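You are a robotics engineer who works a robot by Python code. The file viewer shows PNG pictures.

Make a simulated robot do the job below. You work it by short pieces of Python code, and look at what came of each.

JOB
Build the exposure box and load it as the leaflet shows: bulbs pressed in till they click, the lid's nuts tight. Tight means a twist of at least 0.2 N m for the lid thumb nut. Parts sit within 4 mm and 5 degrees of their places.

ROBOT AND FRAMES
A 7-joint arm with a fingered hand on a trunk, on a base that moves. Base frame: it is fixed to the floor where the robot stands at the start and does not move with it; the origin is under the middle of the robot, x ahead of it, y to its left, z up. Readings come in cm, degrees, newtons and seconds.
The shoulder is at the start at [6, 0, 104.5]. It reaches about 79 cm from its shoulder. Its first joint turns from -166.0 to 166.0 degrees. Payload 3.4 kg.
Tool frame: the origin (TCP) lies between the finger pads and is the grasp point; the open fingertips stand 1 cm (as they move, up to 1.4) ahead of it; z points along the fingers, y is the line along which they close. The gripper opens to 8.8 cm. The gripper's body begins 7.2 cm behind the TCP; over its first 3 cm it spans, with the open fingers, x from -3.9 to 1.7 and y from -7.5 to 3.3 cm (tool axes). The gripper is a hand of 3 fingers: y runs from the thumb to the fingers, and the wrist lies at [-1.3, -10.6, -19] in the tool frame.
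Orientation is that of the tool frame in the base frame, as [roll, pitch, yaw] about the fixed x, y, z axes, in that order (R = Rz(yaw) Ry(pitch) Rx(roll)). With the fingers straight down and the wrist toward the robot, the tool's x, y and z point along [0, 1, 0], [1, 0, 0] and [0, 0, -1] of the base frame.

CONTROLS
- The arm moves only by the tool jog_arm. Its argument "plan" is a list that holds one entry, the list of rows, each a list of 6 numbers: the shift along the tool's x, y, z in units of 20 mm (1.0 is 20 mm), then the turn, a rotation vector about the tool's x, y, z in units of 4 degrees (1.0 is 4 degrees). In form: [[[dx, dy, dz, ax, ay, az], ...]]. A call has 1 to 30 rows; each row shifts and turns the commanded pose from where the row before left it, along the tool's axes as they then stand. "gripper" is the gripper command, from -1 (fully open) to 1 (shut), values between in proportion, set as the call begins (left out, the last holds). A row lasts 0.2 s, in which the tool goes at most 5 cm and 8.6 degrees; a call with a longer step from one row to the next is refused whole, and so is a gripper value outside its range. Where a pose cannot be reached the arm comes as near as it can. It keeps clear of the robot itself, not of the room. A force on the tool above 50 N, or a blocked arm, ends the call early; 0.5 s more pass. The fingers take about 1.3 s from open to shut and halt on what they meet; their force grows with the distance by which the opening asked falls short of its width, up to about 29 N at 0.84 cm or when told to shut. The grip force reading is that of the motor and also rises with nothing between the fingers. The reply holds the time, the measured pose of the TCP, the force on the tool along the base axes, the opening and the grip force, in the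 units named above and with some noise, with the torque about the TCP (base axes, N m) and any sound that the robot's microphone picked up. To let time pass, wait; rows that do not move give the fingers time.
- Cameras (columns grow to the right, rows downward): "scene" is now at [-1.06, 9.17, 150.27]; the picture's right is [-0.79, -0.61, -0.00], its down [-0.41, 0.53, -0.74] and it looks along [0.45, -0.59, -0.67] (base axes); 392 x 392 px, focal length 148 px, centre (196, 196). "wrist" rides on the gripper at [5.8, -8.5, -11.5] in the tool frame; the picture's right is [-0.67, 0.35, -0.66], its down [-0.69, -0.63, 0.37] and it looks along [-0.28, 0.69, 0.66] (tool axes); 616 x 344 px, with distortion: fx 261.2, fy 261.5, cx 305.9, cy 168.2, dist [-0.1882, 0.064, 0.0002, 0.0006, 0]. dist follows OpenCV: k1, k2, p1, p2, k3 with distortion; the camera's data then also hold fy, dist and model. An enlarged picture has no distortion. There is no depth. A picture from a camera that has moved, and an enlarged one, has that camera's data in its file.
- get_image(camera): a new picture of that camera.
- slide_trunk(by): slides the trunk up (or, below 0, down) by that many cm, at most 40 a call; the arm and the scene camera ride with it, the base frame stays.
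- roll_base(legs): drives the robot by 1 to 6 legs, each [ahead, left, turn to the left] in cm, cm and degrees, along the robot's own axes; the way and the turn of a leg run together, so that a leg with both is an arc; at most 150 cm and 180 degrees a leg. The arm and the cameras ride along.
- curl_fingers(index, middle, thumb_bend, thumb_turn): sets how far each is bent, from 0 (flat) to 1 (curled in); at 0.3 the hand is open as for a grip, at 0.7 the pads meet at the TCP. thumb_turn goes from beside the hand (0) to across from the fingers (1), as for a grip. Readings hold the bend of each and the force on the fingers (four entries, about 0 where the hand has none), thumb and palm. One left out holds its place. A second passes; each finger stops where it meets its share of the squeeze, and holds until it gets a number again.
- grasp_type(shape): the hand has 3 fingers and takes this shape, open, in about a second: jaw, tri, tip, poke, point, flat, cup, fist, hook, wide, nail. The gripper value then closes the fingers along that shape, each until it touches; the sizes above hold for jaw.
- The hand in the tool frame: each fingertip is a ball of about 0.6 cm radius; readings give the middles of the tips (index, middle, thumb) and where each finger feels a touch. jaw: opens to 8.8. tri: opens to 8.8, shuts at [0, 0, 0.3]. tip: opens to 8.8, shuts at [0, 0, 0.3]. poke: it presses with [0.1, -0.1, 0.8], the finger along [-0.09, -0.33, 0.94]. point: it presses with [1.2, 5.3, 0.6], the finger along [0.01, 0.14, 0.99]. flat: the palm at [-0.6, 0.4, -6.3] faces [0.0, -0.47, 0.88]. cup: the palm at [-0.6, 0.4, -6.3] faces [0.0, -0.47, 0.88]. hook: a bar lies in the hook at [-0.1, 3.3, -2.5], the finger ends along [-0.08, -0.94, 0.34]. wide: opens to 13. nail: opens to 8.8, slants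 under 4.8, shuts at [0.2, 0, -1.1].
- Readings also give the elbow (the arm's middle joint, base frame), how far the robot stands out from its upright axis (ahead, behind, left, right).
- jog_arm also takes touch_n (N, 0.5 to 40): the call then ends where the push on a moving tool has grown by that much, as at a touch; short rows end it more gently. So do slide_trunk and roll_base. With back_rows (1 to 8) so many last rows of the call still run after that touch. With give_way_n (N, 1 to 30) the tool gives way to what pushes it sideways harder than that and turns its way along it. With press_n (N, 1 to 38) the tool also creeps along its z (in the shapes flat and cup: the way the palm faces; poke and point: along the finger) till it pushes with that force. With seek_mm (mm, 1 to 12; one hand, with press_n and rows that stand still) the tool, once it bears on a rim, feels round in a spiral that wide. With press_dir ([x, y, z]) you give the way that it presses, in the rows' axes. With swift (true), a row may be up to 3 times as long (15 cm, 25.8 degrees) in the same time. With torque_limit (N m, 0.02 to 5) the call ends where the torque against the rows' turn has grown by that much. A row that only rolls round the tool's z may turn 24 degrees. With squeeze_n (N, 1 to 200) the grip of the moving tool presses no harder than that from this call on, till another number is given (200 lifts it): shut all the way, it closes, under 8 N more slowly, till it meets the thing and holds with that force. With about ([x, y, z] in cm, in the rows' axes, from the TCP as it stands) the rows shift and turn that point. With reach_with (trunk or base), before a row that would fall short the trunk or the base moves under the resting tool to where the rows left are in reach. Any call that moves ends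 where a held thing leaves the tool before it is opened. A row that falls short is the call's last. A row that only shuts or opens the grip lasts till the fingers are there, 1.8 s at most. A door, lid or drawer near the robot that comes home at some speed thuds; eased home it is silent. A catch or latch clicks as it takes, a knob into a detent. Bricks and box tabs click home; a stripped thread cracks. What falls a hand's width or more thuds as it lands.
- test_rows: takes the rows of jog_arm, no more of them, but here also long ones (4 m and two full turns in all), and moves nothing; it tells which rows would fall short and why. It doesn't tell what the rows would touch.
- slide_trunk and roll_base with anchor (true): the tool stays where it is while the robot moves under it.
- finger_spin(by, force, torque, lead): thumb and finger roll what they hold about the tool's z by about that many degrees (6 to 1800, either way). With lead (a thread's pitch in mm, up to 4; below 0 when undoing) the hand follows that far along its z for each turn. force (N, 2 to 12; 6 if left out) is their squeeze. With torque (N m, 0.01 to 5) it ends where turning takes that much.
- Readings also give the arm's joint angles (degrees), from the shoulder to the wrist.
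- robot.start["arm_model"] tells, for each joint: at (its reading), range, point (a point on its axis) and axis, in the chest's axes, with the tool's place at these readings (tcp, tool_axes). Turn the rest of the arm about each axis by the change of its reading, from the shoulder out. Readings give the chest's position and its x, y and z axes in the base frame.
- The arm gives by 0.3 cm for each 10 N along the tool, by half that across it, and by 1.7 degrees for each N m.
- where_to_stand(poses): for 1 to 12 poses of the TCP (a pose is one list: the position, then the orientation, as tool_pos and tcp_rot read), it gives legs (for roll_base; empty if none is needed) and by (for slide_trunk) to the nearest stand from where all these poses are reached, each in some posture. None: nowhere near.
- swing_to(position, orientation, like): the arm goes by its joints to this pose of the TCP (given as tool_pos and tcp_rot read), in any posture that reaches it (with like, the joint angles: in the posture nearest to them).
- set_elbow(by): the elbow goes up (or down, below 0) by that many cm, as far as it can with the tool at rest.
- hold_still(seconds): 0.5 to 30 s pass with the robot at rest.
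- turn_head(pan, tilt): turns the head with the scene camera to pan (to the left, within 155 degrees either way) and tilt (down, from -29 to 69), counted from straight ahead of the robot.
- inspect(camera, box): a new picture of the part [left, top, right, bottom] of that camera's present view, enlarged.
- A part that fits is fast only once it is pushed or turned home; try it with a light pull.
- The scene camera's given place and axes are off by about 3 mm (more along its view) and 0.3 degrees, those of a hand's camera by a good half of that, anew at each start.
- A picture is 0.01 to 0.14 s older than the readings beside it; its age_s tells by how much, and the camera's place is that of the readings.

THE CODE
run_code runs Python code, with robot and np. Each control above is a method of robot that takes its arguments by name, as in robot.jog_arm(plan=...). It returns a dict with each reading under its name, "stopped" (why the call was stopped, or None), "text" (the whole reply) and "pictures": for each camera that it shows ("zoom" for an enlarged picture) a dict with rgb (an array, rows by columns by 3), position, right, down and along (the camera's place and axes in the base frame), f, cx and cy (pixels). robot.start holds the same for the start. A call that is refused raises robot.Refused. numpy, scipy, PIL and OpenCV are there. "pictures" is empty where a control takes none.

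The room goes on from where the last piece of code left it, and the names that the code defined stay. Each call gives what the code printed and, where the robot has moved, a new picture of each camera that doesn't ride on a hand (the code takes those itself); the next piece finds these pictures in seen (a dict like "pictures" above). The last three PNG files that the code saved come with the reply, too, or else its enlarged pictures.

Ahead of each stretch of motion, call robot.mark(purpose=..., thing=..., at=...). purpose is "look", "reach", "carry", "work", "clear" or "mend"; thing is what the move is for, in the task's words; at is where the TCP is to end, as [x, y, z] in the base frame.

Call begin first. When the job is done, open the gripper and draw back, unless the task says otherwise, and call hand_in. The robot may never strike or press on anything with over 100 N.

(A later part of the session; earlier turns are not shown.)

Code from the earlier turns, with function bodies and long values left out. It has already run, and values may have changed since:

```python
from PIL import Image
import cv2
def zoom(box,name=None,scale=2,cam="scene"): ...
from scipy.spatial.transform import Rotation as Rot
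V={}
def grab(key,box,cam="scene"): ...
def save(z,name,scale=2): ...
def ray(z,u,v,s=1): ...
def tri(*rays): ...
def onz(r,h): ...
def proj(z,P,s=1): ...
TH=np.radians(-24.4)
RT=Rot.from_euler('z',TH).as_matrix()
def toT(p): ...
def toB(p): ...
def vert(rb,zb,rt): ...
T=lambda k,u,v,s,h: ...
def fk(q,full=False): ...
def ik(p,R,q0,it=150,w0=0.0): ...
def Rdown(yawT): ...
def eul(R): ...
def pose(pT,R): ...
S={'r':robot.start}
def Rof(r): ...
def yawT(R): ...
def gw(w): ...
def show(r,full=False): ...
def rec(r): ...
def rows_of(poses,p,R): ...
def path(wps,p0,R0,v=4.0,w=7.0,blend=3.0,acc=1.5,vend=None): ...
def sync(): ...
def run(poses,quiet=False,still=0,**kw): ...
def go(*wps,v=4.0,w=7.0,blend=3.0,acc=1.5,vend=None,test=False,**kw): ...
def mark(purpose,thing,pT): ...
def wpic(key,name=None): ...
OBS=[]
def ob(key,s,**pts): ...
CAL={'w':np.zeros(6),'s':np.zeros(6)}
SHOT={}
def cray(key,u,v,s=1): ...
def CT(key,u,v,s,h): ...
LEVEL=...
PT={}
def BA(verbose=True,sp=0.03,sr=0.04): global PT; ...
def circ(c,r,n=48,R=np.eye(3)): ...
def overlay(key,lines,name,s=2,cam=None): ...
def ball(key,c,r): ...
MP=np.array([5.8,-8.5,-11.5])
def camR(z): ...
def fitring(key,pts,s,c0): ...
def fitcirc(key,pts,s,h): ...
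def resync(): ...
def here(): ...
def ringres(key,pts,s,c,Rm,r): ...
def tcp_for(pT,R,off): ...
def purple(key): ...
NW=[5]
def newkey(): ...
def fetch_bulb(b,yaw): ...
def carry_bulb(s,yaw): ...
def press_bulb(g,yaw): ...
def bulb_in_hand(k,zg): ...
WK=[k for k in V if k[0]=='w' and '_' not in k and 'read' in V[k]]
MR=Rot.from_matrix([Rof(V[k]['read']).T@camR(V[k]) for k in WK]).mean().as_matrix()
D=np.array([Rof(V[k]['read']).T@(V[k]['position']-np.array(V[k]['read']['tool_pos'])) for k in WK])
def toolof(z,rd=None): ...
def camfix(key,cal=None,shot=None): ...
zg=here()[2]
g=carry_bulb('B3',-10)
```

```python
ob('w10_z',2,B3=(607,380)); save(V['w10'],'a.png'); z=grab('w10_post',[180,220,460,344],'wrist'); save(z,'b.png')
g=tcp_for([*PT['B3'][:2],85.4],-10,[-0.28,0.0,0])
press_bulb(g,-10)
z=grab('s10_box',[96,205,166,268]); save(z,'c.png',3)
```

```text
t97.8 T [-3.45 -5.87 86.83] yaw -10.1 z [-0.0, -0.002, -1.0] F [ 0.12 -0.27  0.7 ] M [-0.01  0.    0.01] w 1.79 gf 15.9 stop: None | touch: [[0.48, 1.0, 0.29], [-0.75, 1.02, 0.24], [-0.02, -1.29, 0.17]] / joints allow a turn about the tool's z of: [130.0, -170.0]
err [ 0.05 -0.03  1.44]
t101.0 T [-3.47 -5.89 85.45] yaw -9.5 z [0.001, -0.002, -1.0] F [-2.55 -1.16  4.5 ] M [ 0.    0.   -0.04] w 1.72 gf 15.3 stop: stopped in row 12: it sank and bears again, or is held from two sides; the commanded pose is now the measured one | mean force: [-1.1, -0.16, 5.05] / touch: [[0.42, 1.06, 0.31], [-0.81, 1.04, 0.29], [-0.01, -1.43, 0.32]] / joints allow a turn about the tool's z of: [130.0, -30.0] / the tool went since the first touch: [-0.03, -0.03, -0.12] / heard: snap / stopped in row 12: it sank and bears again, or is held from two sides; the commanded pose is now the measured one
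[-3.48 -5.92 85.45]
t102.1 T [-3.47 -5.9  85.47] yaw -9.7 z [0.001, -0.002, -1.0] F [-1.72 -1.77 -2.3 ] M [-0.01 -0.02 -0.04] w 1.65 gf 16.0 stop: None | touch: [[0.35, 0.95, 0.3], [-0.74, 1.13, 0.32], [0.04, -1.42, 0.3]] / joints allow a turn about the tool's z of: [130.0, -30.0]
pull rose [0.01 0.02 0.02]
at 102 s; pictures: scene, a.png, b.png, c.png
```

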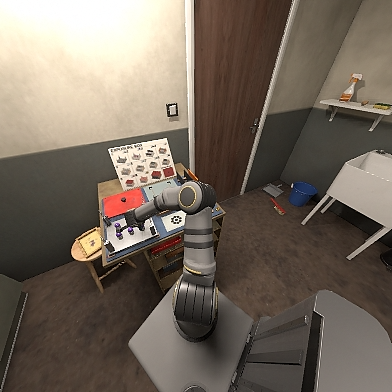

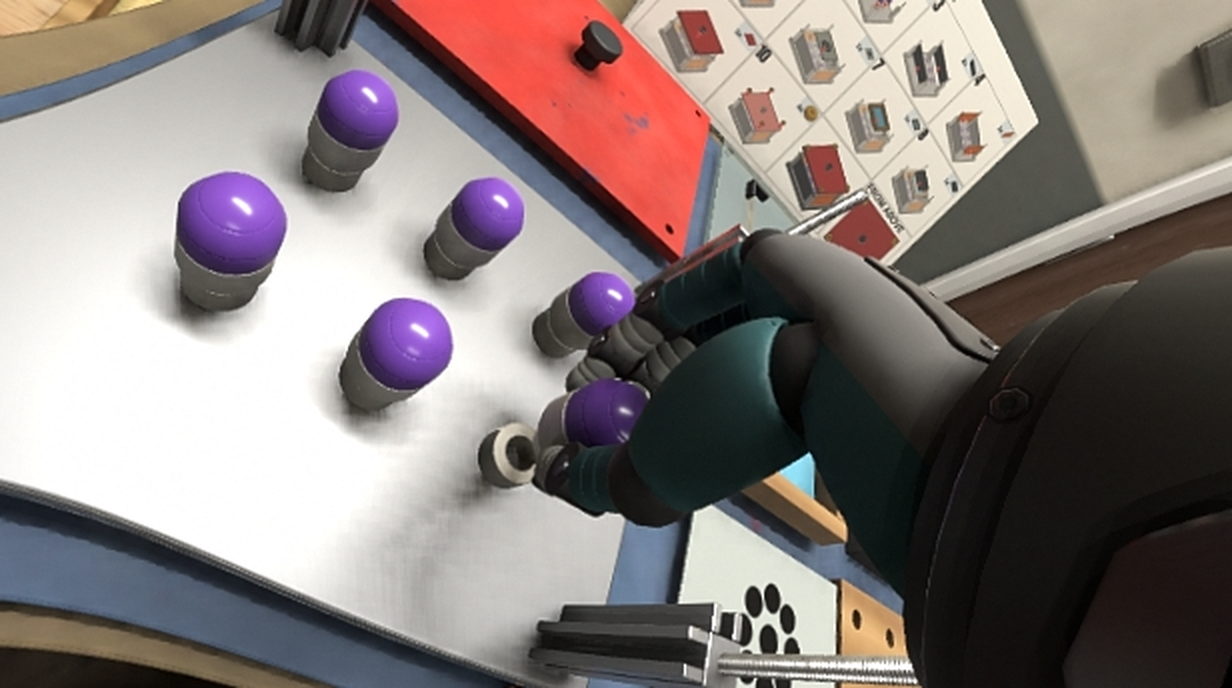

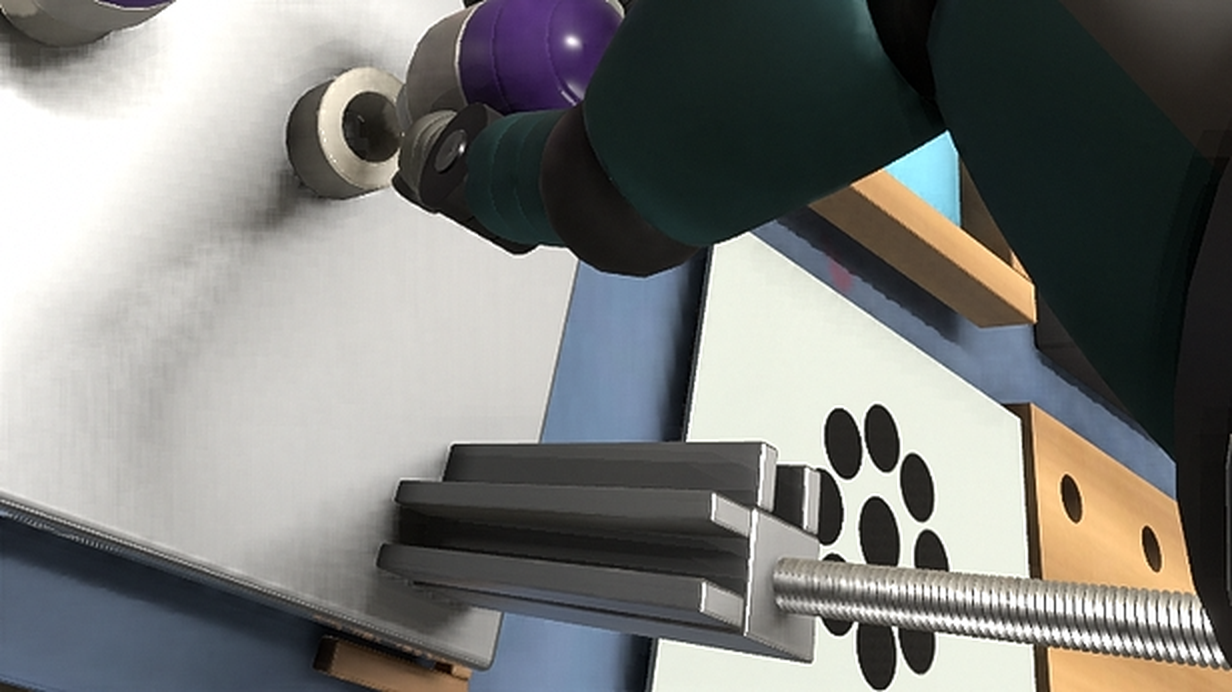

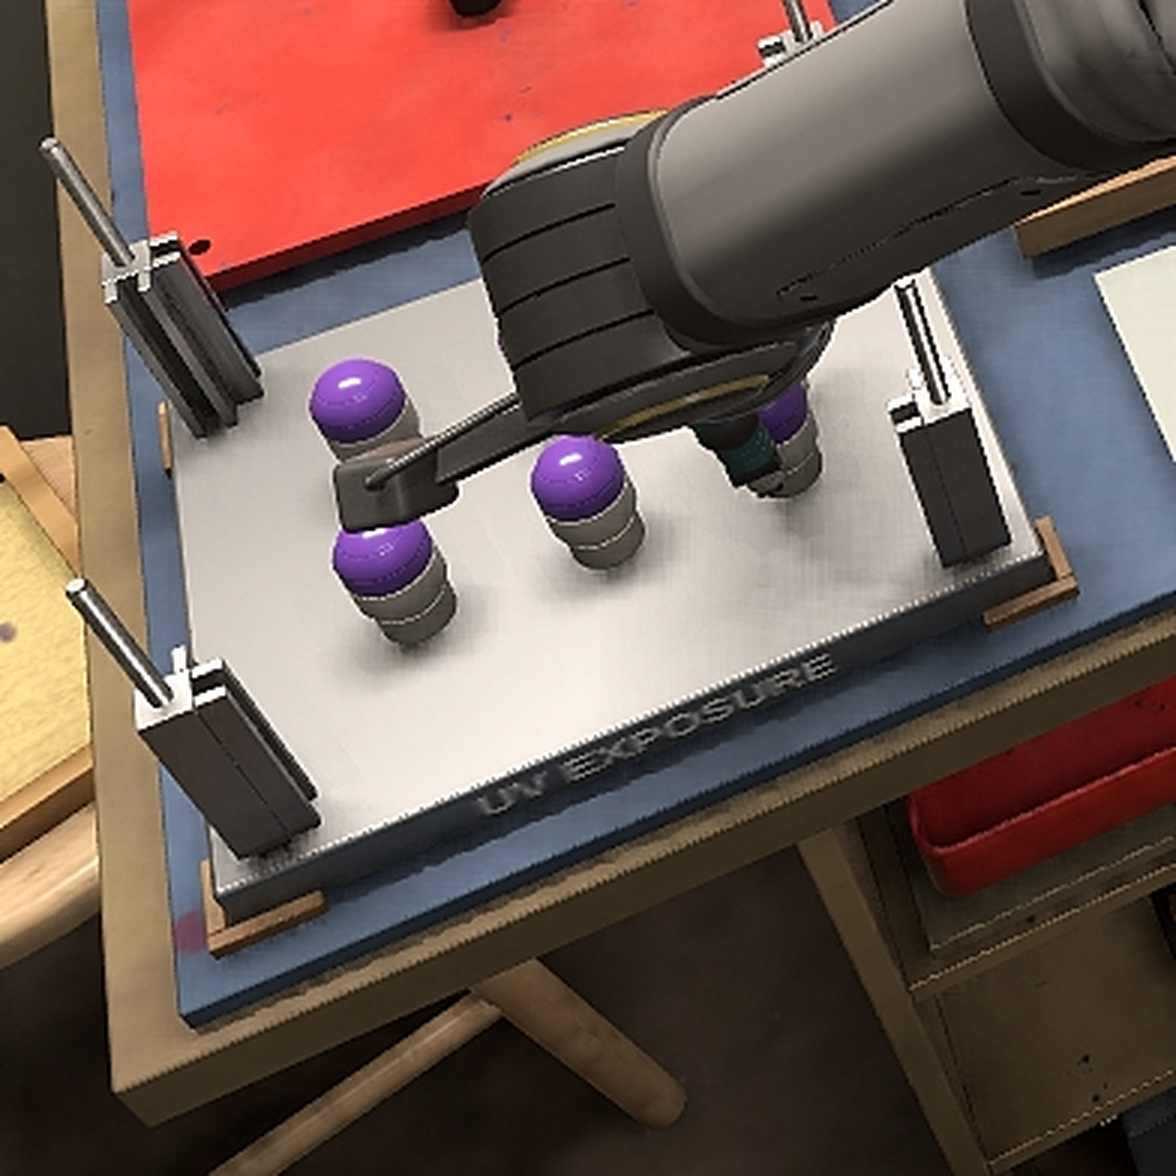

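```python
ob('w10',2,lidhNR=(670,229),lidhFR=(698,114)); 
BA(False,sp=0.05,sr=0.05)
def toolpt(key,u,v,s,ax,val):
    p,R=toolof(V[key.split('_')[0]]); o,d=cray(key,u,v,s); o=R.T@(o-p); d=R.T@d; return o+d*(val-o[ax])/d[ax]
print('DIP',toolpt('w3_z',828,54,2,0,1.35),'PIP',toolpt('w3_post',748,615,2,0,1.6),'MCP',toolpt('w3_post',965,510,2,0,1.2))
print('thumb IP',toolpt('w3_z',718,414,2,0,0.8),'thumb MP',toolpt('w3_z',930,490,2,0,0.6))
print('open: DIP',toolpt('w0_film',920,522,2,0,1.2),'PIP',toolpt('w0_film',1025,465,2,0,1.5))
# slots
def vertc(kb,ub,vb,zb,kt,ut,vt,s):
    pb=onz(cray(kb,ub,vb,s),zb); p,e=tri((pb,np.array([0,0,1.])),cray(kt,ut,vt,s)); return toT(pb),round(p[2],2),e
print(vertc('w10_post',377,566,82.92,'w10_post',699,612,2),vertc('w6_post',296,669,82.92,'w6_post',407,568,2),vertc('w3_post',287,652,82.92,'w3_post',474,461,2))
ZP=89.9
for k,pts in {'w10_post':dict(l1o=(699,612),l1i=(702,580),l2i=(711,521),l2o=(714,492),c1=(746,632),c2=(752,508),c3=(812,660),m1=(762,443),m2=(775,446)),
 'w6_z':dict(l1o=(169,164),l1i=(210,150),l2i=(294,122),l2o=(330,108),r1=(124,73),r1i=(160,58),r2=(250,36)),
 'w3_post':dict(l1o=(474,461),l1i=(487,470),l2i=(528,495),l2o=(541,503),m1o=(599,491),m1i=(598,478),m2i=(607,455),m2o=(608,442),c=(500,364))}.items():
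    print(k,{n:CT(k,u,v,2,ZP)[:2].round(2).tolist() for n,(u,v) in pts.items()})
print('orange2 top',toT(tri(cray('s0_walls',222,893,3),cray('w2_film',1130,168,2),cray('w1_film',1093,172,2))[0]),'bot',toT(tri(cray('s0_walls',247,1158,3),cray('w2_film',1001,271,2),cray('w1_film',988,256,2))[0]))
for n,(u,v) in dict(b1f=(192,222),b1n=(562,691),b2f=(443,153),b2n=(836,603),o1f=(603,160),o1n=(925,515),o2l=(218,888),o2r=(923,648)).items(): print(n,CT('s0_walls',u,v,3,87.9))
print('leaflet',CT('s0_lid',587,300,3,80.0),CT('s0_right',210,290,3,80.0), toT(tri(cray('s0',499,414,3),cray('w0',888,225,2))[0]),toT(tri(cray('s0',321,445,3),cray('w0',762,11,2))[0]))
print('platform corner',toT(tri(cray('s0',565,803,3),cray('w0',85,212,2))[0]),tri(cray('s0',565,803,3),cray('w0',85,212,2)))
print('table',CT('s0_base',115,1093,3,80.0),CT('s0_right',1101,962,3,80.0))
```

```text
DIP [ 1.35  2.24 -0.45] PIP [ 1.6   2.49 -2.76] MCP [ 1.2   2.78 -6.41]
thumb IP [ 0.8  -2.45 -1.09] thumb MP [ 0.6  -3.71 -4.17]
open: DIP [ 1.2   4.39 -0.9 ] PIP [ 1.5   3.32 -3.15]
(array([-9.68, -9.53, 82.92]), np.float64(89.88), np.float64(0.01)) (array([-9.67,  8.53, 82.92]), np.float64(89.7), np.float64(0.01)) (array([ 6.39, 10.64, 82.92]), np.float64(89.92), np.float64(0.02))
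w10_post {'l1o': [-9.71, -9.52], 'l1i': [-9.4, -9.51], 'l2i': [-8.76, -9.55], 'l2o': [-8.44, -9.54], 'c1': [-9.71, -10.37], 'c2': [-8.41, -10.28], 'c3': [-9.71, -11.66], 'm1': [-7.61, -10.36], 'm2': [-7.56, -10.63]}
w6_z {'l1o': [-9.75, 8.5], 'l1i': [-9.46, 8.5], 'l2i': [-8.81, 8.49], 'l2o': [-8.51, 8.49], 'r1': [-9.75, 9.19], 'r1i': [-9.48, 9.22], 'r2': [-8.82, 9.19]}
w3_post {'l1o': [6.39, 10.59], 'l1i': [6.38, 10.38], 'l2i': [6.4, 9.67], 'l2o': [6.4, 9.44], 'm1o': [7.34, 8.54], 'm1i': [7.58, 8.61], 'm2i': [8.17, 8.54], 'm2o': [8.46, 8.57], 'c': [8.48, 10.68]}
orange2 top [ 12.26 -33.44  87.95] bot [ 12.53 -33.49  80.82]
b1f [ 34.19 -41.77  87.9 ]
b1n [ 14.9  -41.74  87.9 ]
b2f [ 34.22 -47.93  87.9 ]
b2n [ 14.95 -47.91  87.9 ]
o1f [ 32.27 -51.03  87.9 ]
o1n [ 16.78 -50.96  87.9 ]
o2l [ 12.42 -33.35  87.9 ]
o2r [ 12.8  -48.76  87.9 ]
leaflet [39.08 -1.49 80.  ] [ 39.44 -43.25  80.  ] [ 55.32 -43.45 106.23] [ 55.55  -0.8  106.3 ]
platform corner [-34.81 -18.5   87.26] (array([17.36, -9.62, 87.26]), np.float64(0.11))
table [-13.23  15.11  80.  ] [-13.17 -54.94  80.  ]
at 102 s; pictures: none, as the robot has not moved
```

```python
import time
print('cabinet foot',CT('w0',229,357,2,0),CT('w0',335,573,2,0),CT('s0',493,884,3,0),CT('s0',641,812,3,0))
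print('cab',toT(tri(cray('w0',335,573,2),cray('s0',641,812,3))[0]))
print('stool',CT('s0',308,878,3,0),CT('s0',408,803,3,0))
zh=dict(V['s0']); zh.update(f=1450.4,cx=-186.2,cy=274.4); V['s0_hand']=zh; zh.pop('_R',None)
p,R=toolof(V['w0'])
for n,a,b in [('DIP',(205,672),('w0_film',920,522)),('PIP',(265,585),('w0_film',1025,465)),('thumbIP',(850,910),('w0',533,535)),('tip',(180,715),('w0_film',885,590)),('MCP',(400,385),('w0',765,250)),('thMP',(840,720),('w0',635,495))]:
    q,e=tri(cray('s0_hand',*a,3),cray(*b,2)); print(n,R.T@(q-p),e)
def Rt(yaw,ty=0,tx=0):
    return Rdown(yaw)@Rot.from_euler('y',ty,degrees=True).as_matrix()@Rot.from_euler('x',tx,degrees=True).as_matrix()
def wristT(pT,R): return np.array(pT)+RT.T@R@np.array([-1.3,-10.6,-19])
sh=np.array([-34,-27,104.5])
for n,pT,R in [('b1',[24.5,-41.8,87],Rt(-90,20)),('b2',[24.5,-47.9,87],Rt(-90,20)),('b2up',[24.5,-47.9,97],Rt(-90,20)),('o1',[24.5,-51,87],Rt(-90,20)),('far',[7.9,-.5,89],Rt(0,20)),('near',[-9.1,-.5,89],Rt(0,20)),('o2',[12.6,-41,87],Rt(0)),('left',[-.5,10,96],Rt(90)),('right',[-.5,-11,89],Rt(-90,20)),('film',[-5,-25,82],Rt(0)),('lid',[24.2,-.5,85],Rt(15)),('nut4',[26.5,-45.5,82],Rt(-20))]:
    print(n,wristT(pT,R),round(np.linalg.norm(wristT(pT,R)-sh),1),(RT.T@R[:,2]).round(2))
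```

```text
cabinet foot [-12.34  -3.27   0.  ] [-12.09 -54.85   0.  ] [-12.45  -3.11   0.  ] [-15.71 -52.1    0.  ]
cab [ -8.67 -57.68 -20.86]
stool [14.32 44.23  0.  ] [22.5  14.09  0.  ]
DIP [ 1.15  4.5  -0.88] 0.05
PIP [ 1.33  3.78 -2.87] 0.03
thumbIP [ 0.59 -4.37 -1.27] 0.01
tip [0.45 5.08 0.67] 0.06
MCP [ 1.    2.59 -6.44] 0.02
thMP [ 0.2  -3.47 -3.72] 0.04
b1 [ 16.78 -31.2  104.41] 51.0 [ 0.34  0.   -0.94]
b2 [ 16.78 -37.3  104.41] 51.8 [ 0.34  0.   -0.94]
b2up [ 16.78 -37.3  114.41] 52.8 [ 0.34  0.   -0.94]
o1 [ 16.78 -40.4  104.41] 52.5 [ 0.34  0.   -0.94]
far [ -2.7   -8.22 106.41] 36.6 [-0.    0.34 -0.94]
near [-19.7   -8.22 106.41] 23.7 [-0.    0.34 -0.94]
o2 [  2.  -42.3 106. ] 39.1 [ 0.  0. -1.]
left [  0.8  -0.6 115. ] 44.9 [ 0.  0. -1.]
right [ -8.22  -0.4  106.41] 37.1 [ 0.34  0.   -0.94]
film [-15.6 -26.3 101. ] 18.7 [ 0.  0. -1.]
lid [ 14.3  -4.5 104. ] 53.3 [ 0.  0. -1.]
nut4 [ 16.09 -43.1  101.  ] 52.7 [ 0.  0. -1.]
at 102 s; pictures: none, as the robot has not moved
```

```python
h=here(); y0=yawT(S['R'])
mark('clear','bulb',[-1,-7,100])
run([],still=1,gripper=gw(4.0),quiet=True)
r=go(([h[0],h[1],92],y0),([-1,-7,100],-20),blend=2.5)
x,y,hd=r['robot x, y, heading']; cp=np.array(r['chest position'])
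d=toB([-40,-27,0])[:2]-cp[:2]; th=np.degrees(TH)-hd
a=np.radians(th); leg=Rot.from_euler('z',-a/2-np.radians(hd)).as_matrix()[:2,:2]@d/(np.sin(a/2)/(a/2)); print(leg,th)
mark('reach','black wall',[24.5,-41.8,87])
r=rec(robot.roll_base(legs=[[float(leg[0]),float(leg[1]),float(th)]])); show(r); print(toT(r['chest position']),r['robot x, y, heading'],r['chest axes'])
mark('look','black wall',toT(r['tool_pos']))
r=rec(robot.turn_head(pan=-8,tilt=52)); show(r); resync()
```

```text
t105.4 T [ -0.94  -6.87 100.14] yaw -20.0 z [-0.002, 0.004, -1.0] F [-0.12 -0.71 -0.5 ] M [ 0.01  0.   -0.03] w 3.93 gf 0.1 stop: None | joints allow a turn about the tool's z of: [90.0, -140.0]
[ 12.18 -13.04] -24.4
t106.9 T [ 13.25 -40.3   99.97] yaw -44.2 z [-0.0, 0.007, -1.0] F [0.74 0.55 0.3 ] M [0.02 0.03 0.  ] w 3.93 gf 0.1 stop: None | 
[-39.74 -27.52 104.34] [9.34, -15.25, -24.4] [[0.9123, -0.4095, -0.0013], [0.4095, 0.9123, 0.0016], [0.0005, -0.002, 1.0]]
t108.4 T [ 13.12 -40.16 100.17] yaw -44.2 z [0.001, 0.004, -1.0] F [-0.63 -0.07  0.  ] M [0.02 0.01 0.02] w 3.93 gf 0.1 stop: None |
at 108 s; pictures: scene
```

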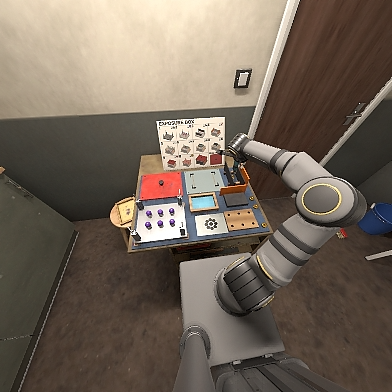

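```python
def marks(key,name,s=2,names=None):
    overlay(key,[toB(PT[n])[None] for n in (names or PT)],name,s)
z=grab('s11_box',[130,168,194,246]); marks('s11_box','a.png',3)
z=grab('s11_right',[184,160,268,240]); marks('s11_right','b.png',3)
w=wpic('w11'); marks('w11','c.png')
```

```text
Traceback (most recent call last):
  File "code35", line 5, in <module>
    w=wpic('w11'); marks('w11','c.png')
                   ~~~~~^^^^^^^^^^^^^^^
  File "code35", line 2, in marks
    overlay(key,[toB(PT[n])[None] for n in (names or PT)],name,s)
    ~~~~~~~^^^^^^^^^^^^^^^^^^^^^^^^^^^^^^^^^^^^^^^^^^^^^^^^^^^^^^
  File "code15", line 10, in overlay
    if len(p)==1: cv2.circle(im,tuple(int(round(x)) for x in p[0]),3,cols[i%5],-1)
                  ~~~~~~~~~~^^^^^^^^^^^^^^^^^^^^^^^^^^^^^^^^^^^^^^^^^^^^^^^^^^^^^^
cv2.error: OpenCV(4.12.0) :-1: error: (-5:Bad argument) in function 'circle'
> Overload resolution failed:
>  - Can't parse 'center'. Sequence item with index 0 has a wrong type
>  - Can't parse 'center'. Sequence item with index 0 has a wrong type
at 108 s; pictures: a.png, b.png
```

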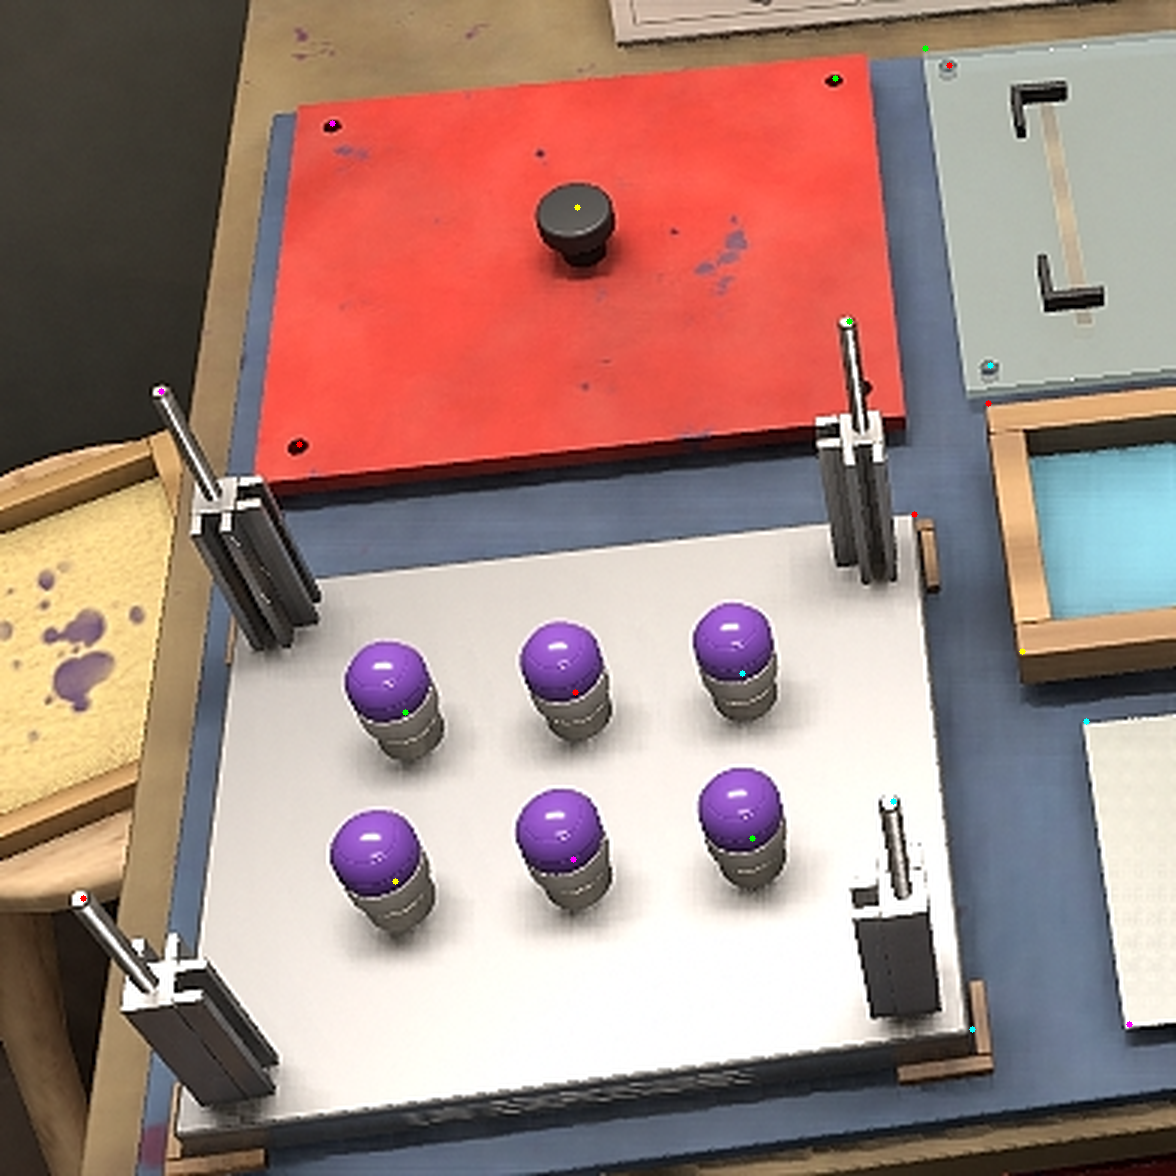

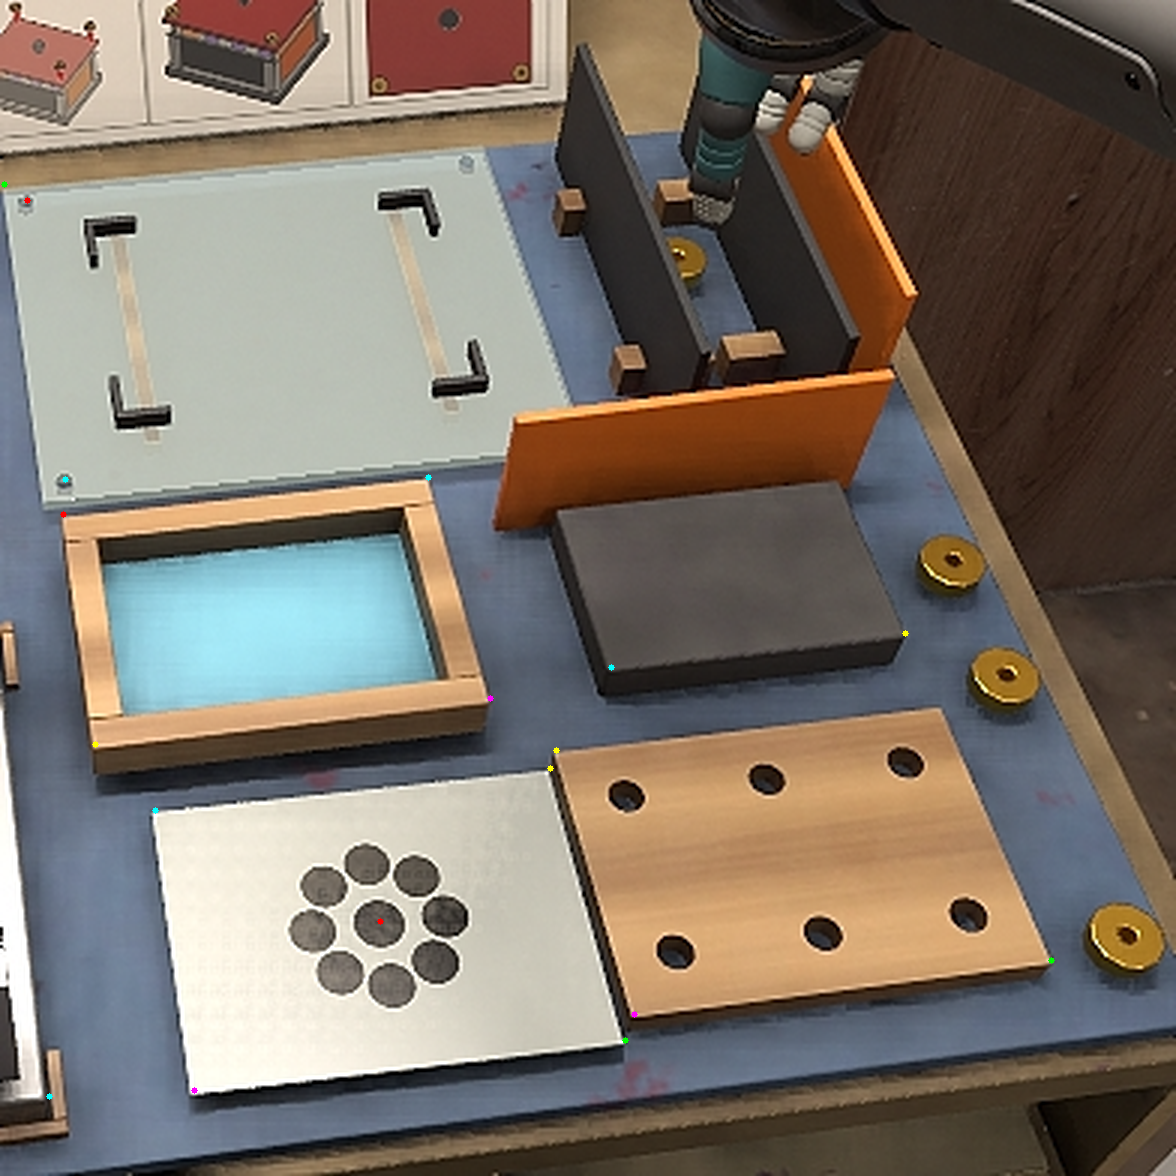

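```python
def overlay(key,lines,name,s=2,cam=None):
    z=cam or camfix(key); im=np.array(Image.fromarray(z['rgb']).resize((int(z['rgb'].shape[1]*s),int(z['rgb'].shape[0]*s)),Image.LANCZOS))
    cols=[(0,255,0),(255,0,0),(0,255,255),(255,255,0),(255,0,255)]
    for i,L in enumerate(lines):
        L=np.atleast_2d(L); ok=((L-z['position'])@z['along'])>0.5
        if not ok.all(): continue
        p=np.clip(proj(z,L,s)-0.5,-1e4,1e4)
        if len(p)==1: cv2.circle(im,tuple(int(round(x)) for x in p[0]),2,cols[i%5],-1)
        else: cv2.polylines(im,[np.round(p*16).astype(np.int32)],False,cols[i%5],1,cv2.LINE_AA,4)
    Image.fromarray(im).save(name)
marks('w11','a.png')
z=grab('s11_glass',[184,166,224,200]); save(z,'b.png',3)
z=grab('s11_walls',[215,160,255,200]); save(z,'c.png',3)
```

```text
at 108 s; pictures: a.png, b.png, c.png
```

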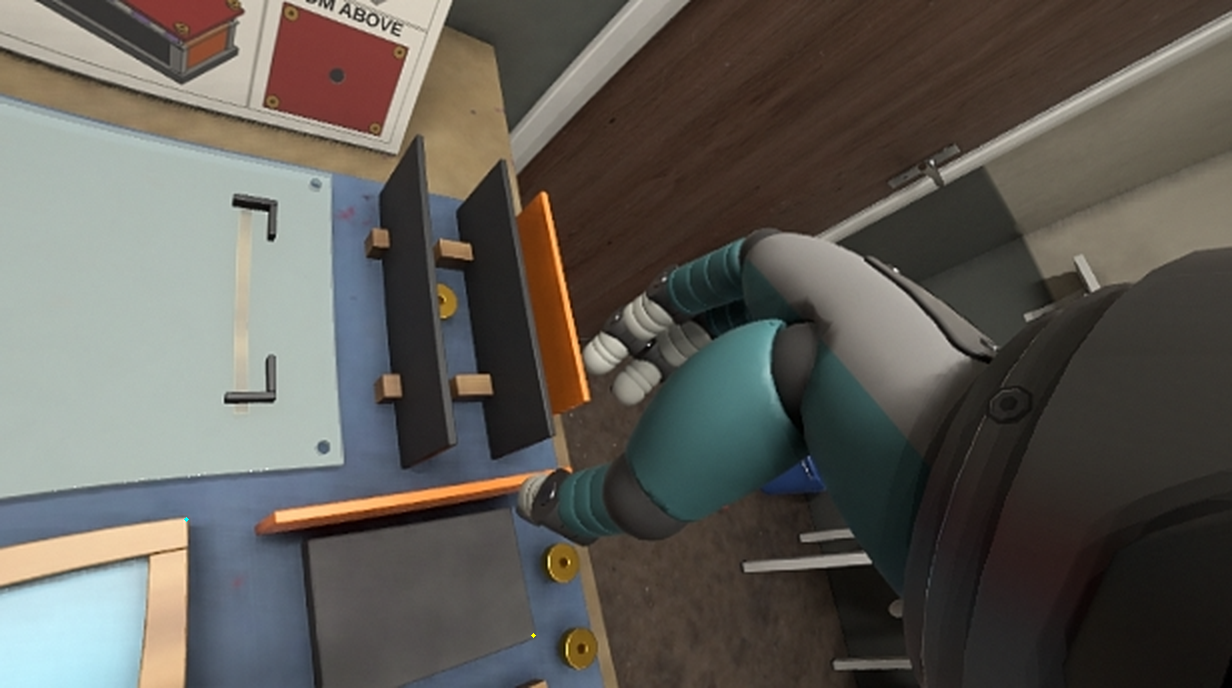

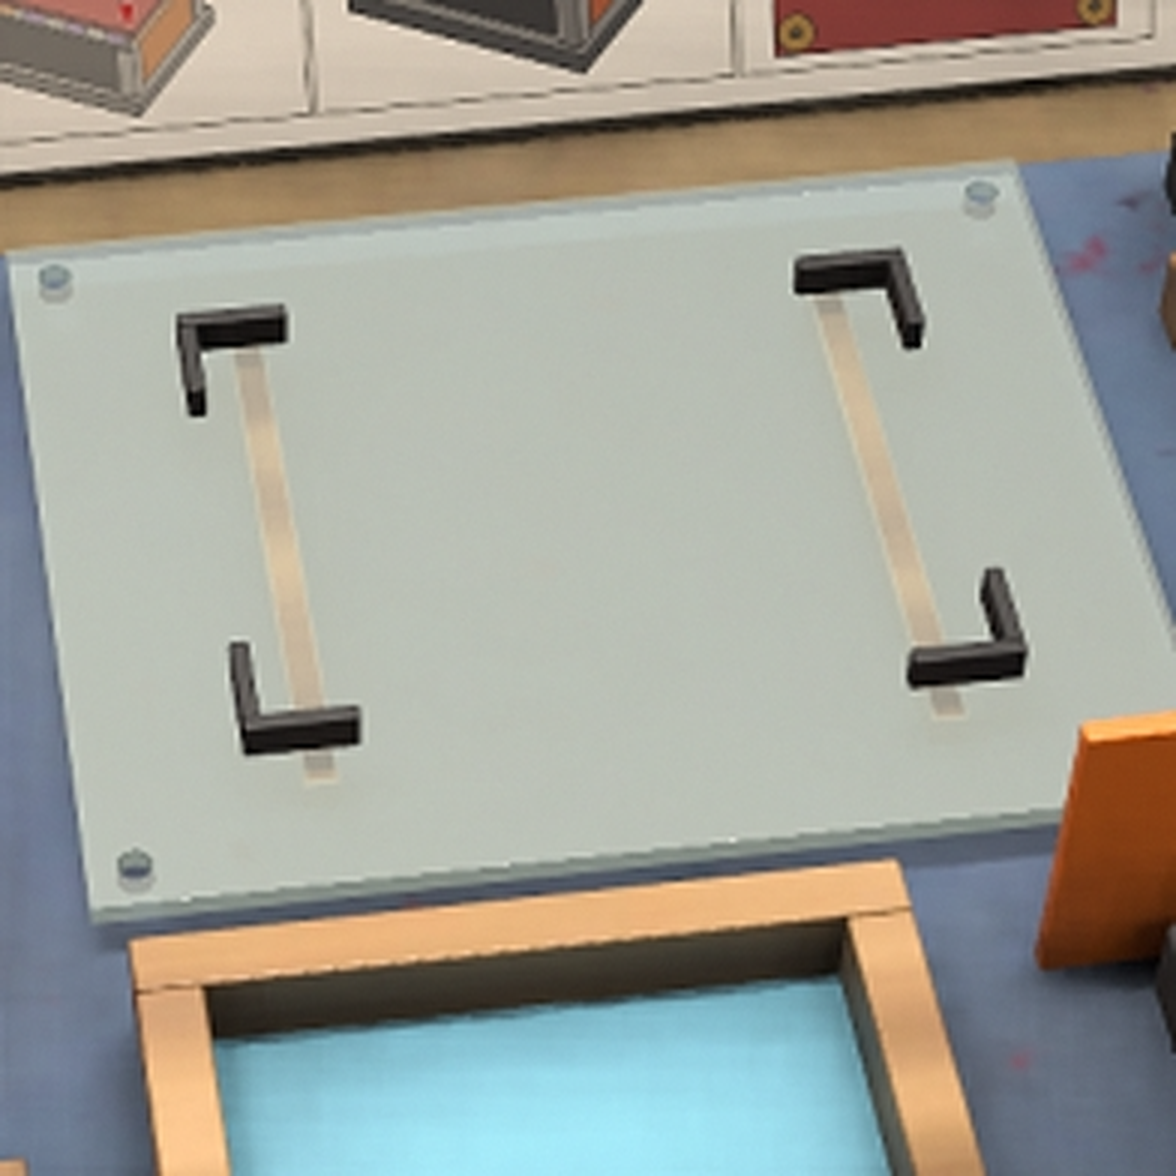

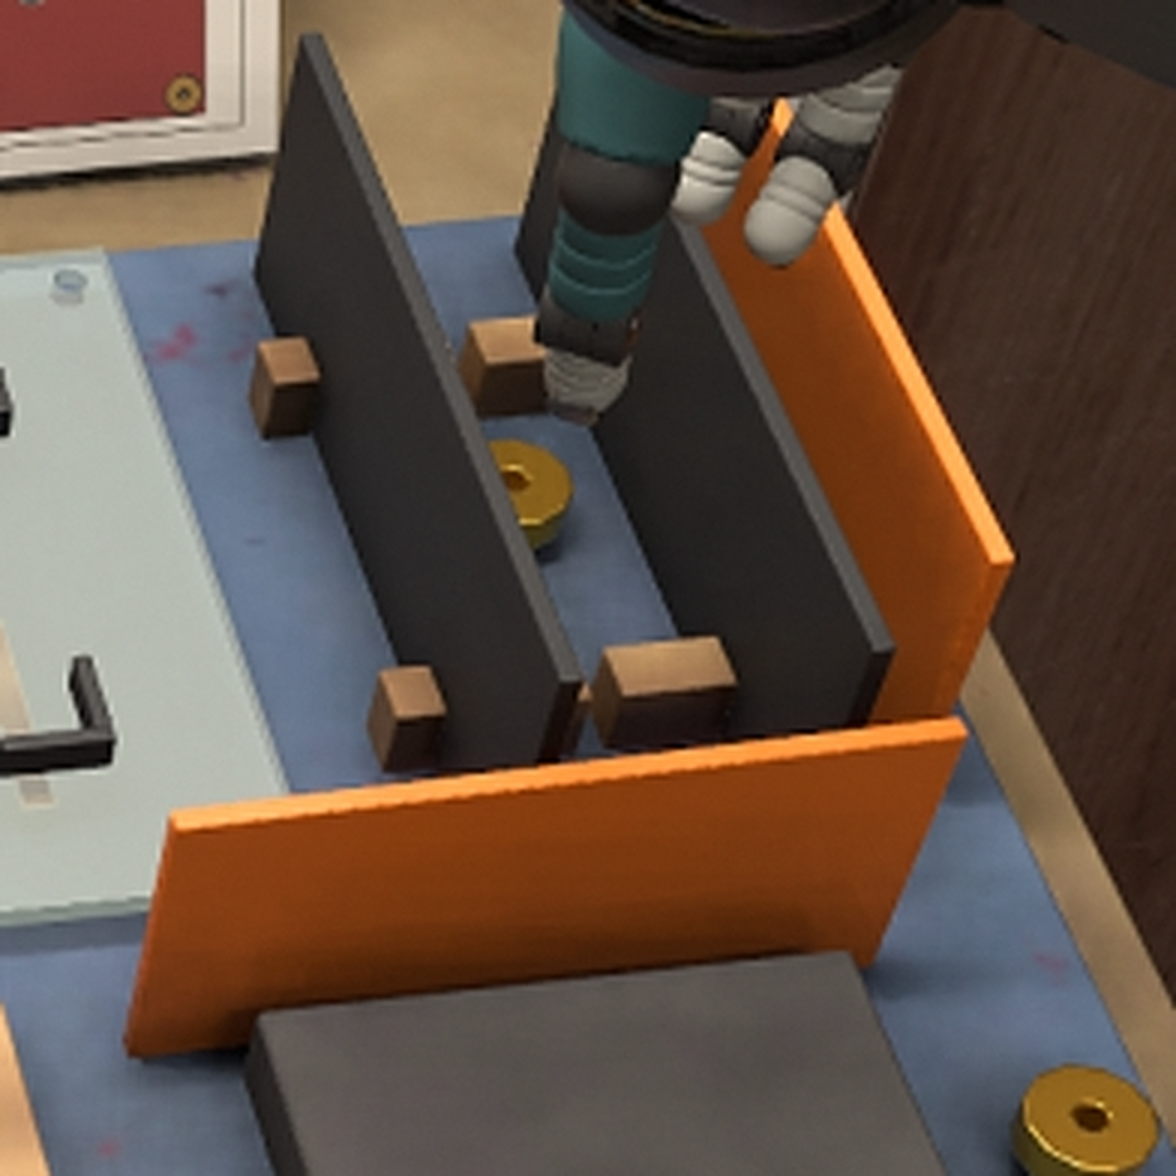

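```python
z=grab('w11_walls',[170,60,310,240],'wrist'); save(z,'a.png')
z=grab('w11_brk',[100,165,190,240],'wrist'); save(z,'b.png')
z=grab('w11_pad',[80,215,310,344],'wrist'); save(z,'c.png')
```

```text
at 108 s; pictures: a.png, b.png, c.png
```

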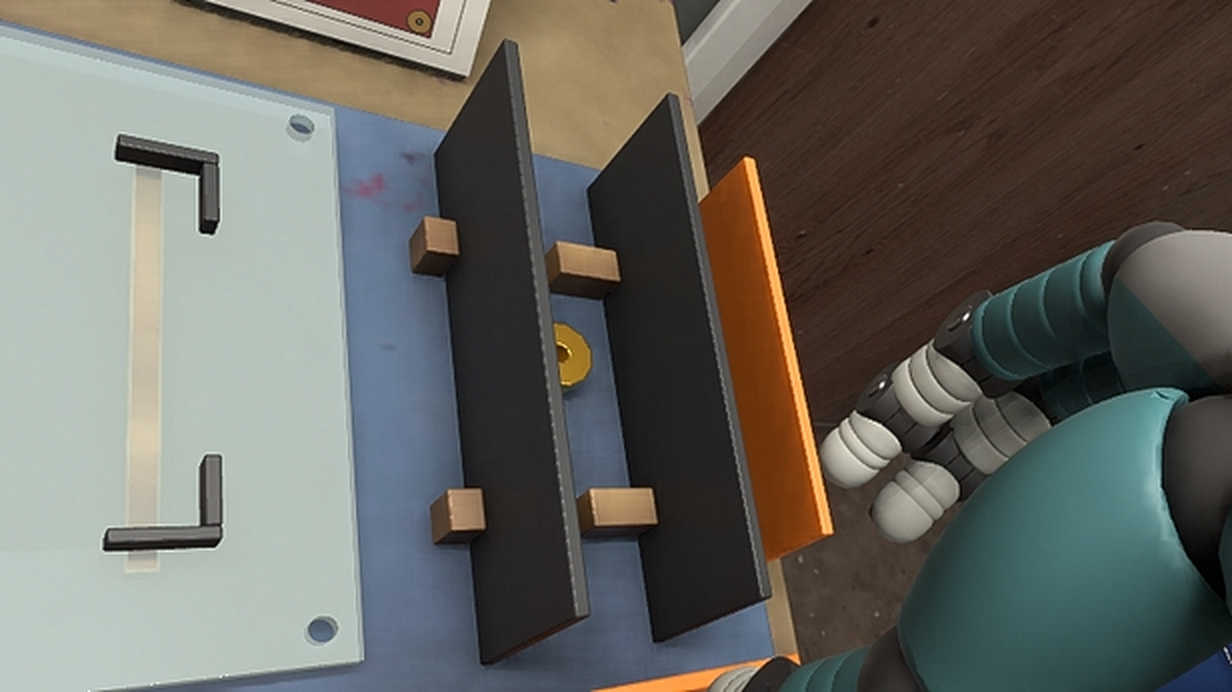

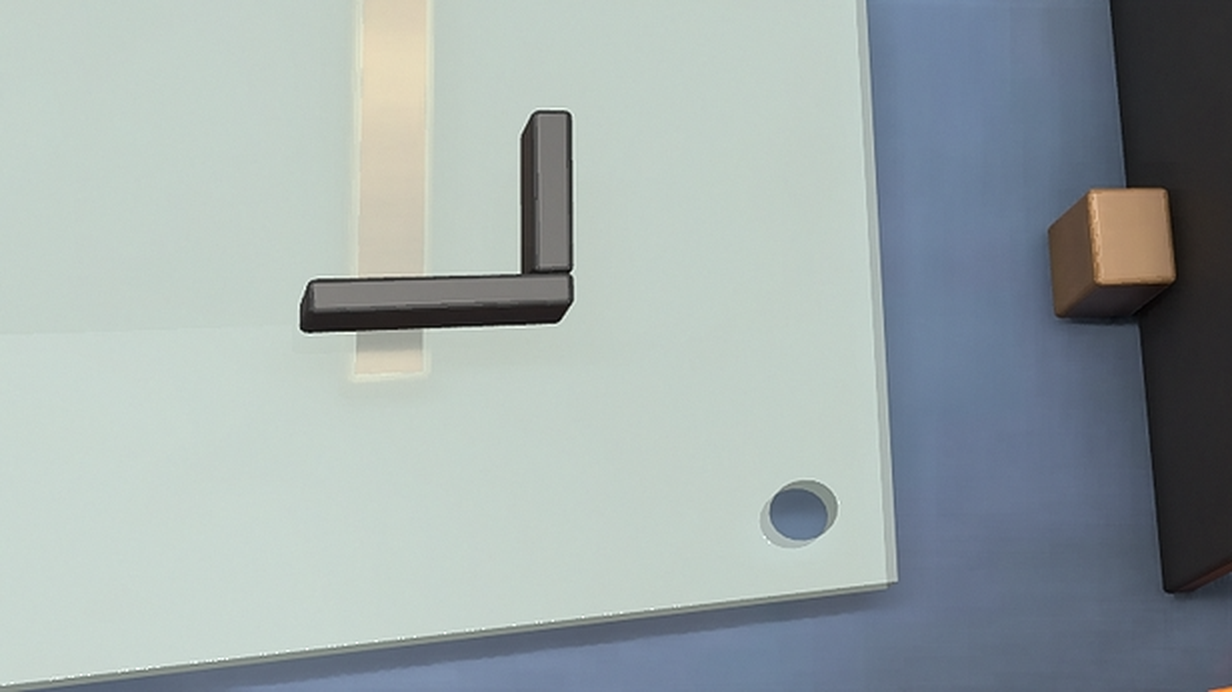

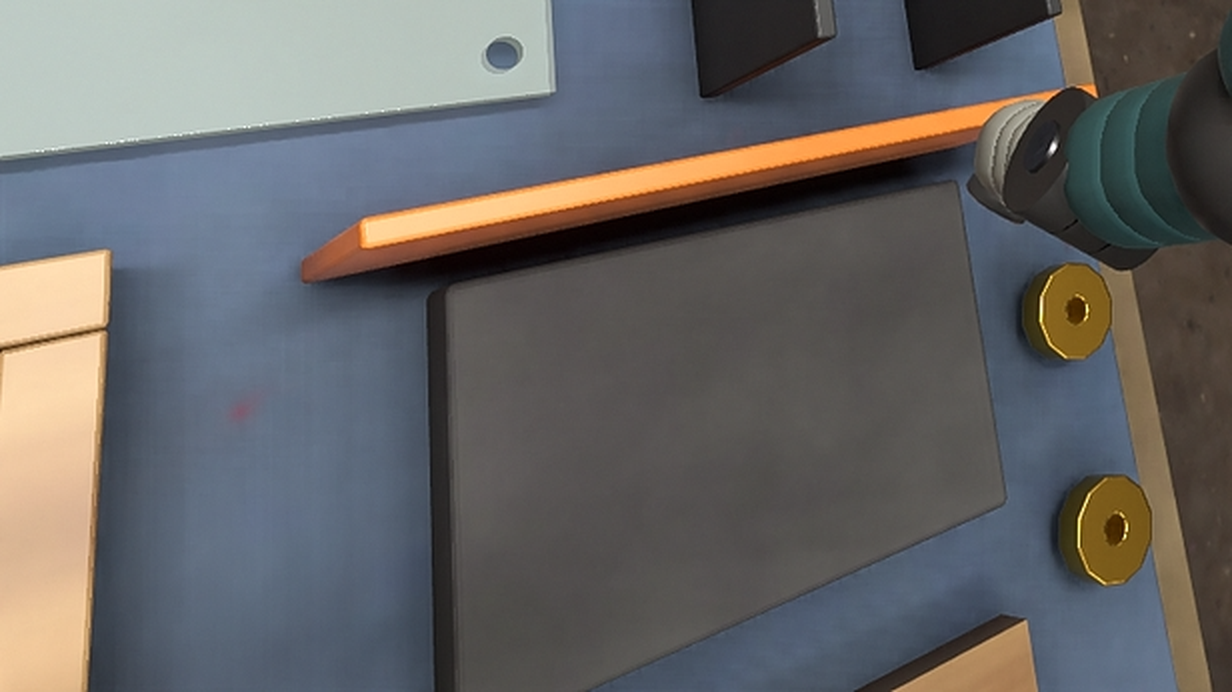

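```python
ob('s0_walls',3,b1f=(192,222),b1n=(562,691),b2f=(443,153),b2n=(836,603),o1f=(603,160),o1n=(925,515),o2l=(218,888),o2r=(923,648),glhFR=(26,514),glFR=(53,480))
ob('s11_walls',3,b1f=(311,34),b1n=(571,681),b2n=(883,650),o1f=(782,99),o1n=(1002,560),o2l=(174,821),o2r=(963,727),glhFR=(70,281),n4=(514,479),n1=(1090,1115),padFL=(259,1015),padFR=(849,951))
ob('w11_walls',2,b1f=(510,41),b1n=(583,616),b2f=(673,94),b2n=(765,598),o1f=(750,157),o1n=(827,533),glhFR=(302,125),glFR=(336,108),n4=(565,354),brFR=(218,153),brNR=(222,541))
ob('w11_brk',2,glhNR=(804,510),glNR=(899,581),brNR=(574,303),brNRi=(311,309))
ob('w11_pad',2,o2l=(362,233),frFR=(110,250),padFL=(447,286),padFR=(957,180),padNR=(1007,503),n1=(1077,310),n2=(1117,528),boardFR=(1027,619))
ob('s11_glass',3,glhFL=(54,276),glhFR=(981,192),glhNL=(134,862),glFL=(5,252),glFR=(1015,159),glNL=(90,910),frFL=(130,941),frFR=(897,859),brFR=(902,248),brNR=(1027,652),brNRi=(908,660),brFL=(177,314),brFLi=(287,304),brNL=(243,726),brNLi=(361,716))
ob('s0_glass',3,brFL=(254,367),brFLi=(332,344),brNL=(362,596),brNLi=(447,576),brNR=(889,432),brNRi=(813,455),brFR=(748,222),glNL=(283,739))
ob('s0_right',3,n1=(705,604),n2=(780,691),n3=(949,885),padFL=(298,653),padFR=(576,560),boardFR=(739,752))
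ob('s11_right',3,n2=(1006,674),n3=(1127,934),padNL=(608,668),padNR=(905,634),frNL=(93,746),frNR=(489,700),filmFL=(152,812),filmFR=(549,770),filmNL=(191,1093),filmNR=(624,1043),filmC=(379,923),boardNL=(632,1015),boardNR=(1051,962),boardFR=(941,708))
ob('s11_box',3,rodNL=(80,899),rodFL=(160,391),rodFR=(847,322),rodNR=(890,802),lidhFL=(332,125),lidhFR=(834,80),lidhNL=(297,446),knob=(575,208))
OBS[:]=[o for o in OBS if o[0] not in ('boardFR','baseNR','baseFR')]
LEVEL+= [['b1f','b1n','b2f','b2n','o1f','o1n','o2l','o2r'],['glhFL','glhFR','glhNL','glhNR','glFL','glFR','glNL','glNR'],['n1','n2','n3','n4'],['brFL','brFLi','brNL','brNLi','brNR','brNRi','brFR']]
BA(sp=0.06,sr=0.05)
for n,p in PT.items(): print(n,p)
```

```text
wrist [-0.02  0.3  -0.18 -0.01 -0.14 -0.02] +- [0.12 0.1  0.13 0.06 0.06 0.06]
scene [-0.05 -0.14  0.54  0.01  0.17 -0.23] +- [0.13 0.15 0.16 0.07 0.08 0.07]
s0 [-0.02 -0.01  0.02 -0.01 -0.01  0.01]
s11 [ 0.03  0.01  0.01  0.03  0.02 -0.02]
s3 [-0.01 -0.01 -0.02 -0.02 -0.    0.01]
w0 [ 0.04 -0.01 -0.01  0.    0.    0.02]
w1 [ 0.01  0.04 -0.02 -0.01 -0.   -0.02]
w10 [-0.08 -0.06  0.01  0.01 -0.02  0.  ]
w11 [-0.01  0.02  0.01 -0.02 -0.01  0.03]
w2 [-0.02 -0.01 -0.01  0.02 -0.01 -0.02]
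w3 [-0.04 -0.03 -0.01 -0.   -0.01  0.02]
w6 [-0.05 -0.01  0.01  0.01  0.01 -0.03]
w7 [ 0.05 -0.    0.01  0.    0.01 -0.  ]
w8 [ 0.07  0.02  0.01 -0.    0.01 -0.  ]
w9 [ 0.01  0.08 -0.01 -0.01  0.   -0.  ]
  res s11_glass brNRi [1.96 0.24]
  res s11_walls o1f [ -8.98 -13.96]
  res w0_film glFL [-2.06 -0.14]
A1 [ 2.55  5.07 83.89]
A2 [ 2.59 -0.54 83.88]
A3 [ 2.58 -6.12 83.91]
B1 [-3.67  5.05 83.89]
B2 [-3.65 -0.54 83.9 ]
B3 [-3.63 -6.18 83.89]
b1f [ 34.44 -41.85  87.7 ]
b1n [ 15.06 -41.84  87.7 ]
b2f [ 34.47 -48.06  87.7 ]
b2n [ 15.06 -48.01  87.71]
boardFL [  0.88 -32.9   81.96]
boardNL [ -9.9  -32.89  81.96]
boardNR [ -9.87 -48.02  81.96]
brFL [ 30.92 -18.38  82.92]
brFLi [ 30.92 -20.8   82.92]
brFR [ 30.97 -34.45  82.92]
brNL [ 18.97 -18.39  82.93]
brNLi [ 18.87 -20.78  82.92]
brNR [ 18.88 -34.47  82.92]
brNRi [ 18.91 -32.11  82.93]
filmC [ -5.14 -24.92  81.77]
filmFL [  0.44 -17.54  81.76]
filmFR [  0.24 -32.51  81.77]
filmNL [-10.53 -17.43  81.77]
filmNR [-10.72 -32.37  81.77]
frFL [ 13.34 -15.57  83.49]
frFR [ 13.37 -30.5   83.49]
frNL [  2.47 -15.6   83.49]
frNR [  2.52 -30.51  83.49]
glFL [ 34.44 -14.92  82.  ]
glFR [ 34.46 -37.96  82.  ]
glNL [ 15.37 -14.93  82.01]
glhFL [ 33.42 -15.9   82.01]
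glhFR [ 33.46 -36.93  82.01]
glhNL [ 16.45 -15.91  82.01]
knob [24.26 -0.56 84.76]
lidhFL [32.73 10.04 82.44]
lidhFR [ 32.74 -10.98  82.45]
lidhNL [15.66 10.   82.44]
n1 [  7.54 -51.04  82.2 ]
n2 [  1.95 -51.06  82.2 ]
n3 [ -9.29 -51.02  82.2 ]
n4 [ 25.79 -45.07  82.2 ]
o1f [ 32.44 -51.23  87.7 ]
o1n [ 17.06 -51.14  87.7 ]
o2l [ 12.6  -33.45  87.7 ]
o2r [ 12.96 -48.87  87.7 ]
padFL [ 11.67 -35.6   82.72]
padFR [ 11.68 -47.52  82.72]
padNL [  3.8  -35.69  82.72]
padNR [  3.79 -47.49  82.73]
rodFL [ 7.92 10.   95.19]
rodFR [  7.97 -11.03  95.19]
rodNL [-9.11  9.97 95.19]
rodNR [ -9.07 -11.06  95.19]
at 108 s; pictures: none, as the robot has not moved
```

```python
OBS[:]=[o for o in OBS if not(o[0]=='o1f' and o[1]=='s11_walls')]
GP=np.array([-0.15,0,0.3])
Rw=Rt(-90,15); g=tcp_for([24.75,-41.85,86.2],Rw,GP); print(g)
mark('reach','black wall',g)
wp=[(g+[-1,0,8],Rw),(g+[0,0,3.6],Rw)]
go(*wp,(g,Rw),test=True)
r=go(*wp,gripper=gw(2.2),squeeze_n=200); print(resync(),r['joint angles'],r['fingertips'])
wpic('w12','a.png'); z=grab('s12_walls',[215,160,255,200]); save(z,'b.png',3)
```

```text
[ 24.82 -41.85  86.53]
12 every row is in reach
fingertips at the last pose, as now bent (base frame): [[61.5, -58.1, 86.3], [60.1, -57.5, 85.8], [63.1, -53.1, 86.2]]
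t111.1 T [ 24.9  -41.81  90.07] yaw -90.0 z [0.257, 0.002, -0.966] F [-0.73 -0.33  0.8 ] M [-0.    0.01  0.01] w 1.97 gf 0.1 stop: None | joints allow a turn about the tool's z of: [20.0, -80.0]
[ 24.89 -41.83  90.09] [-148.7, -65.8, -123.9, 59.9, -91.5, 78.0, 120.9] [[0.48, 1.72, 0.33], [-0.91, 1.7, 0.26], [0.05, -1.72, 0.31]]
at 111 s; pictures: scene, a.png, b.png
```

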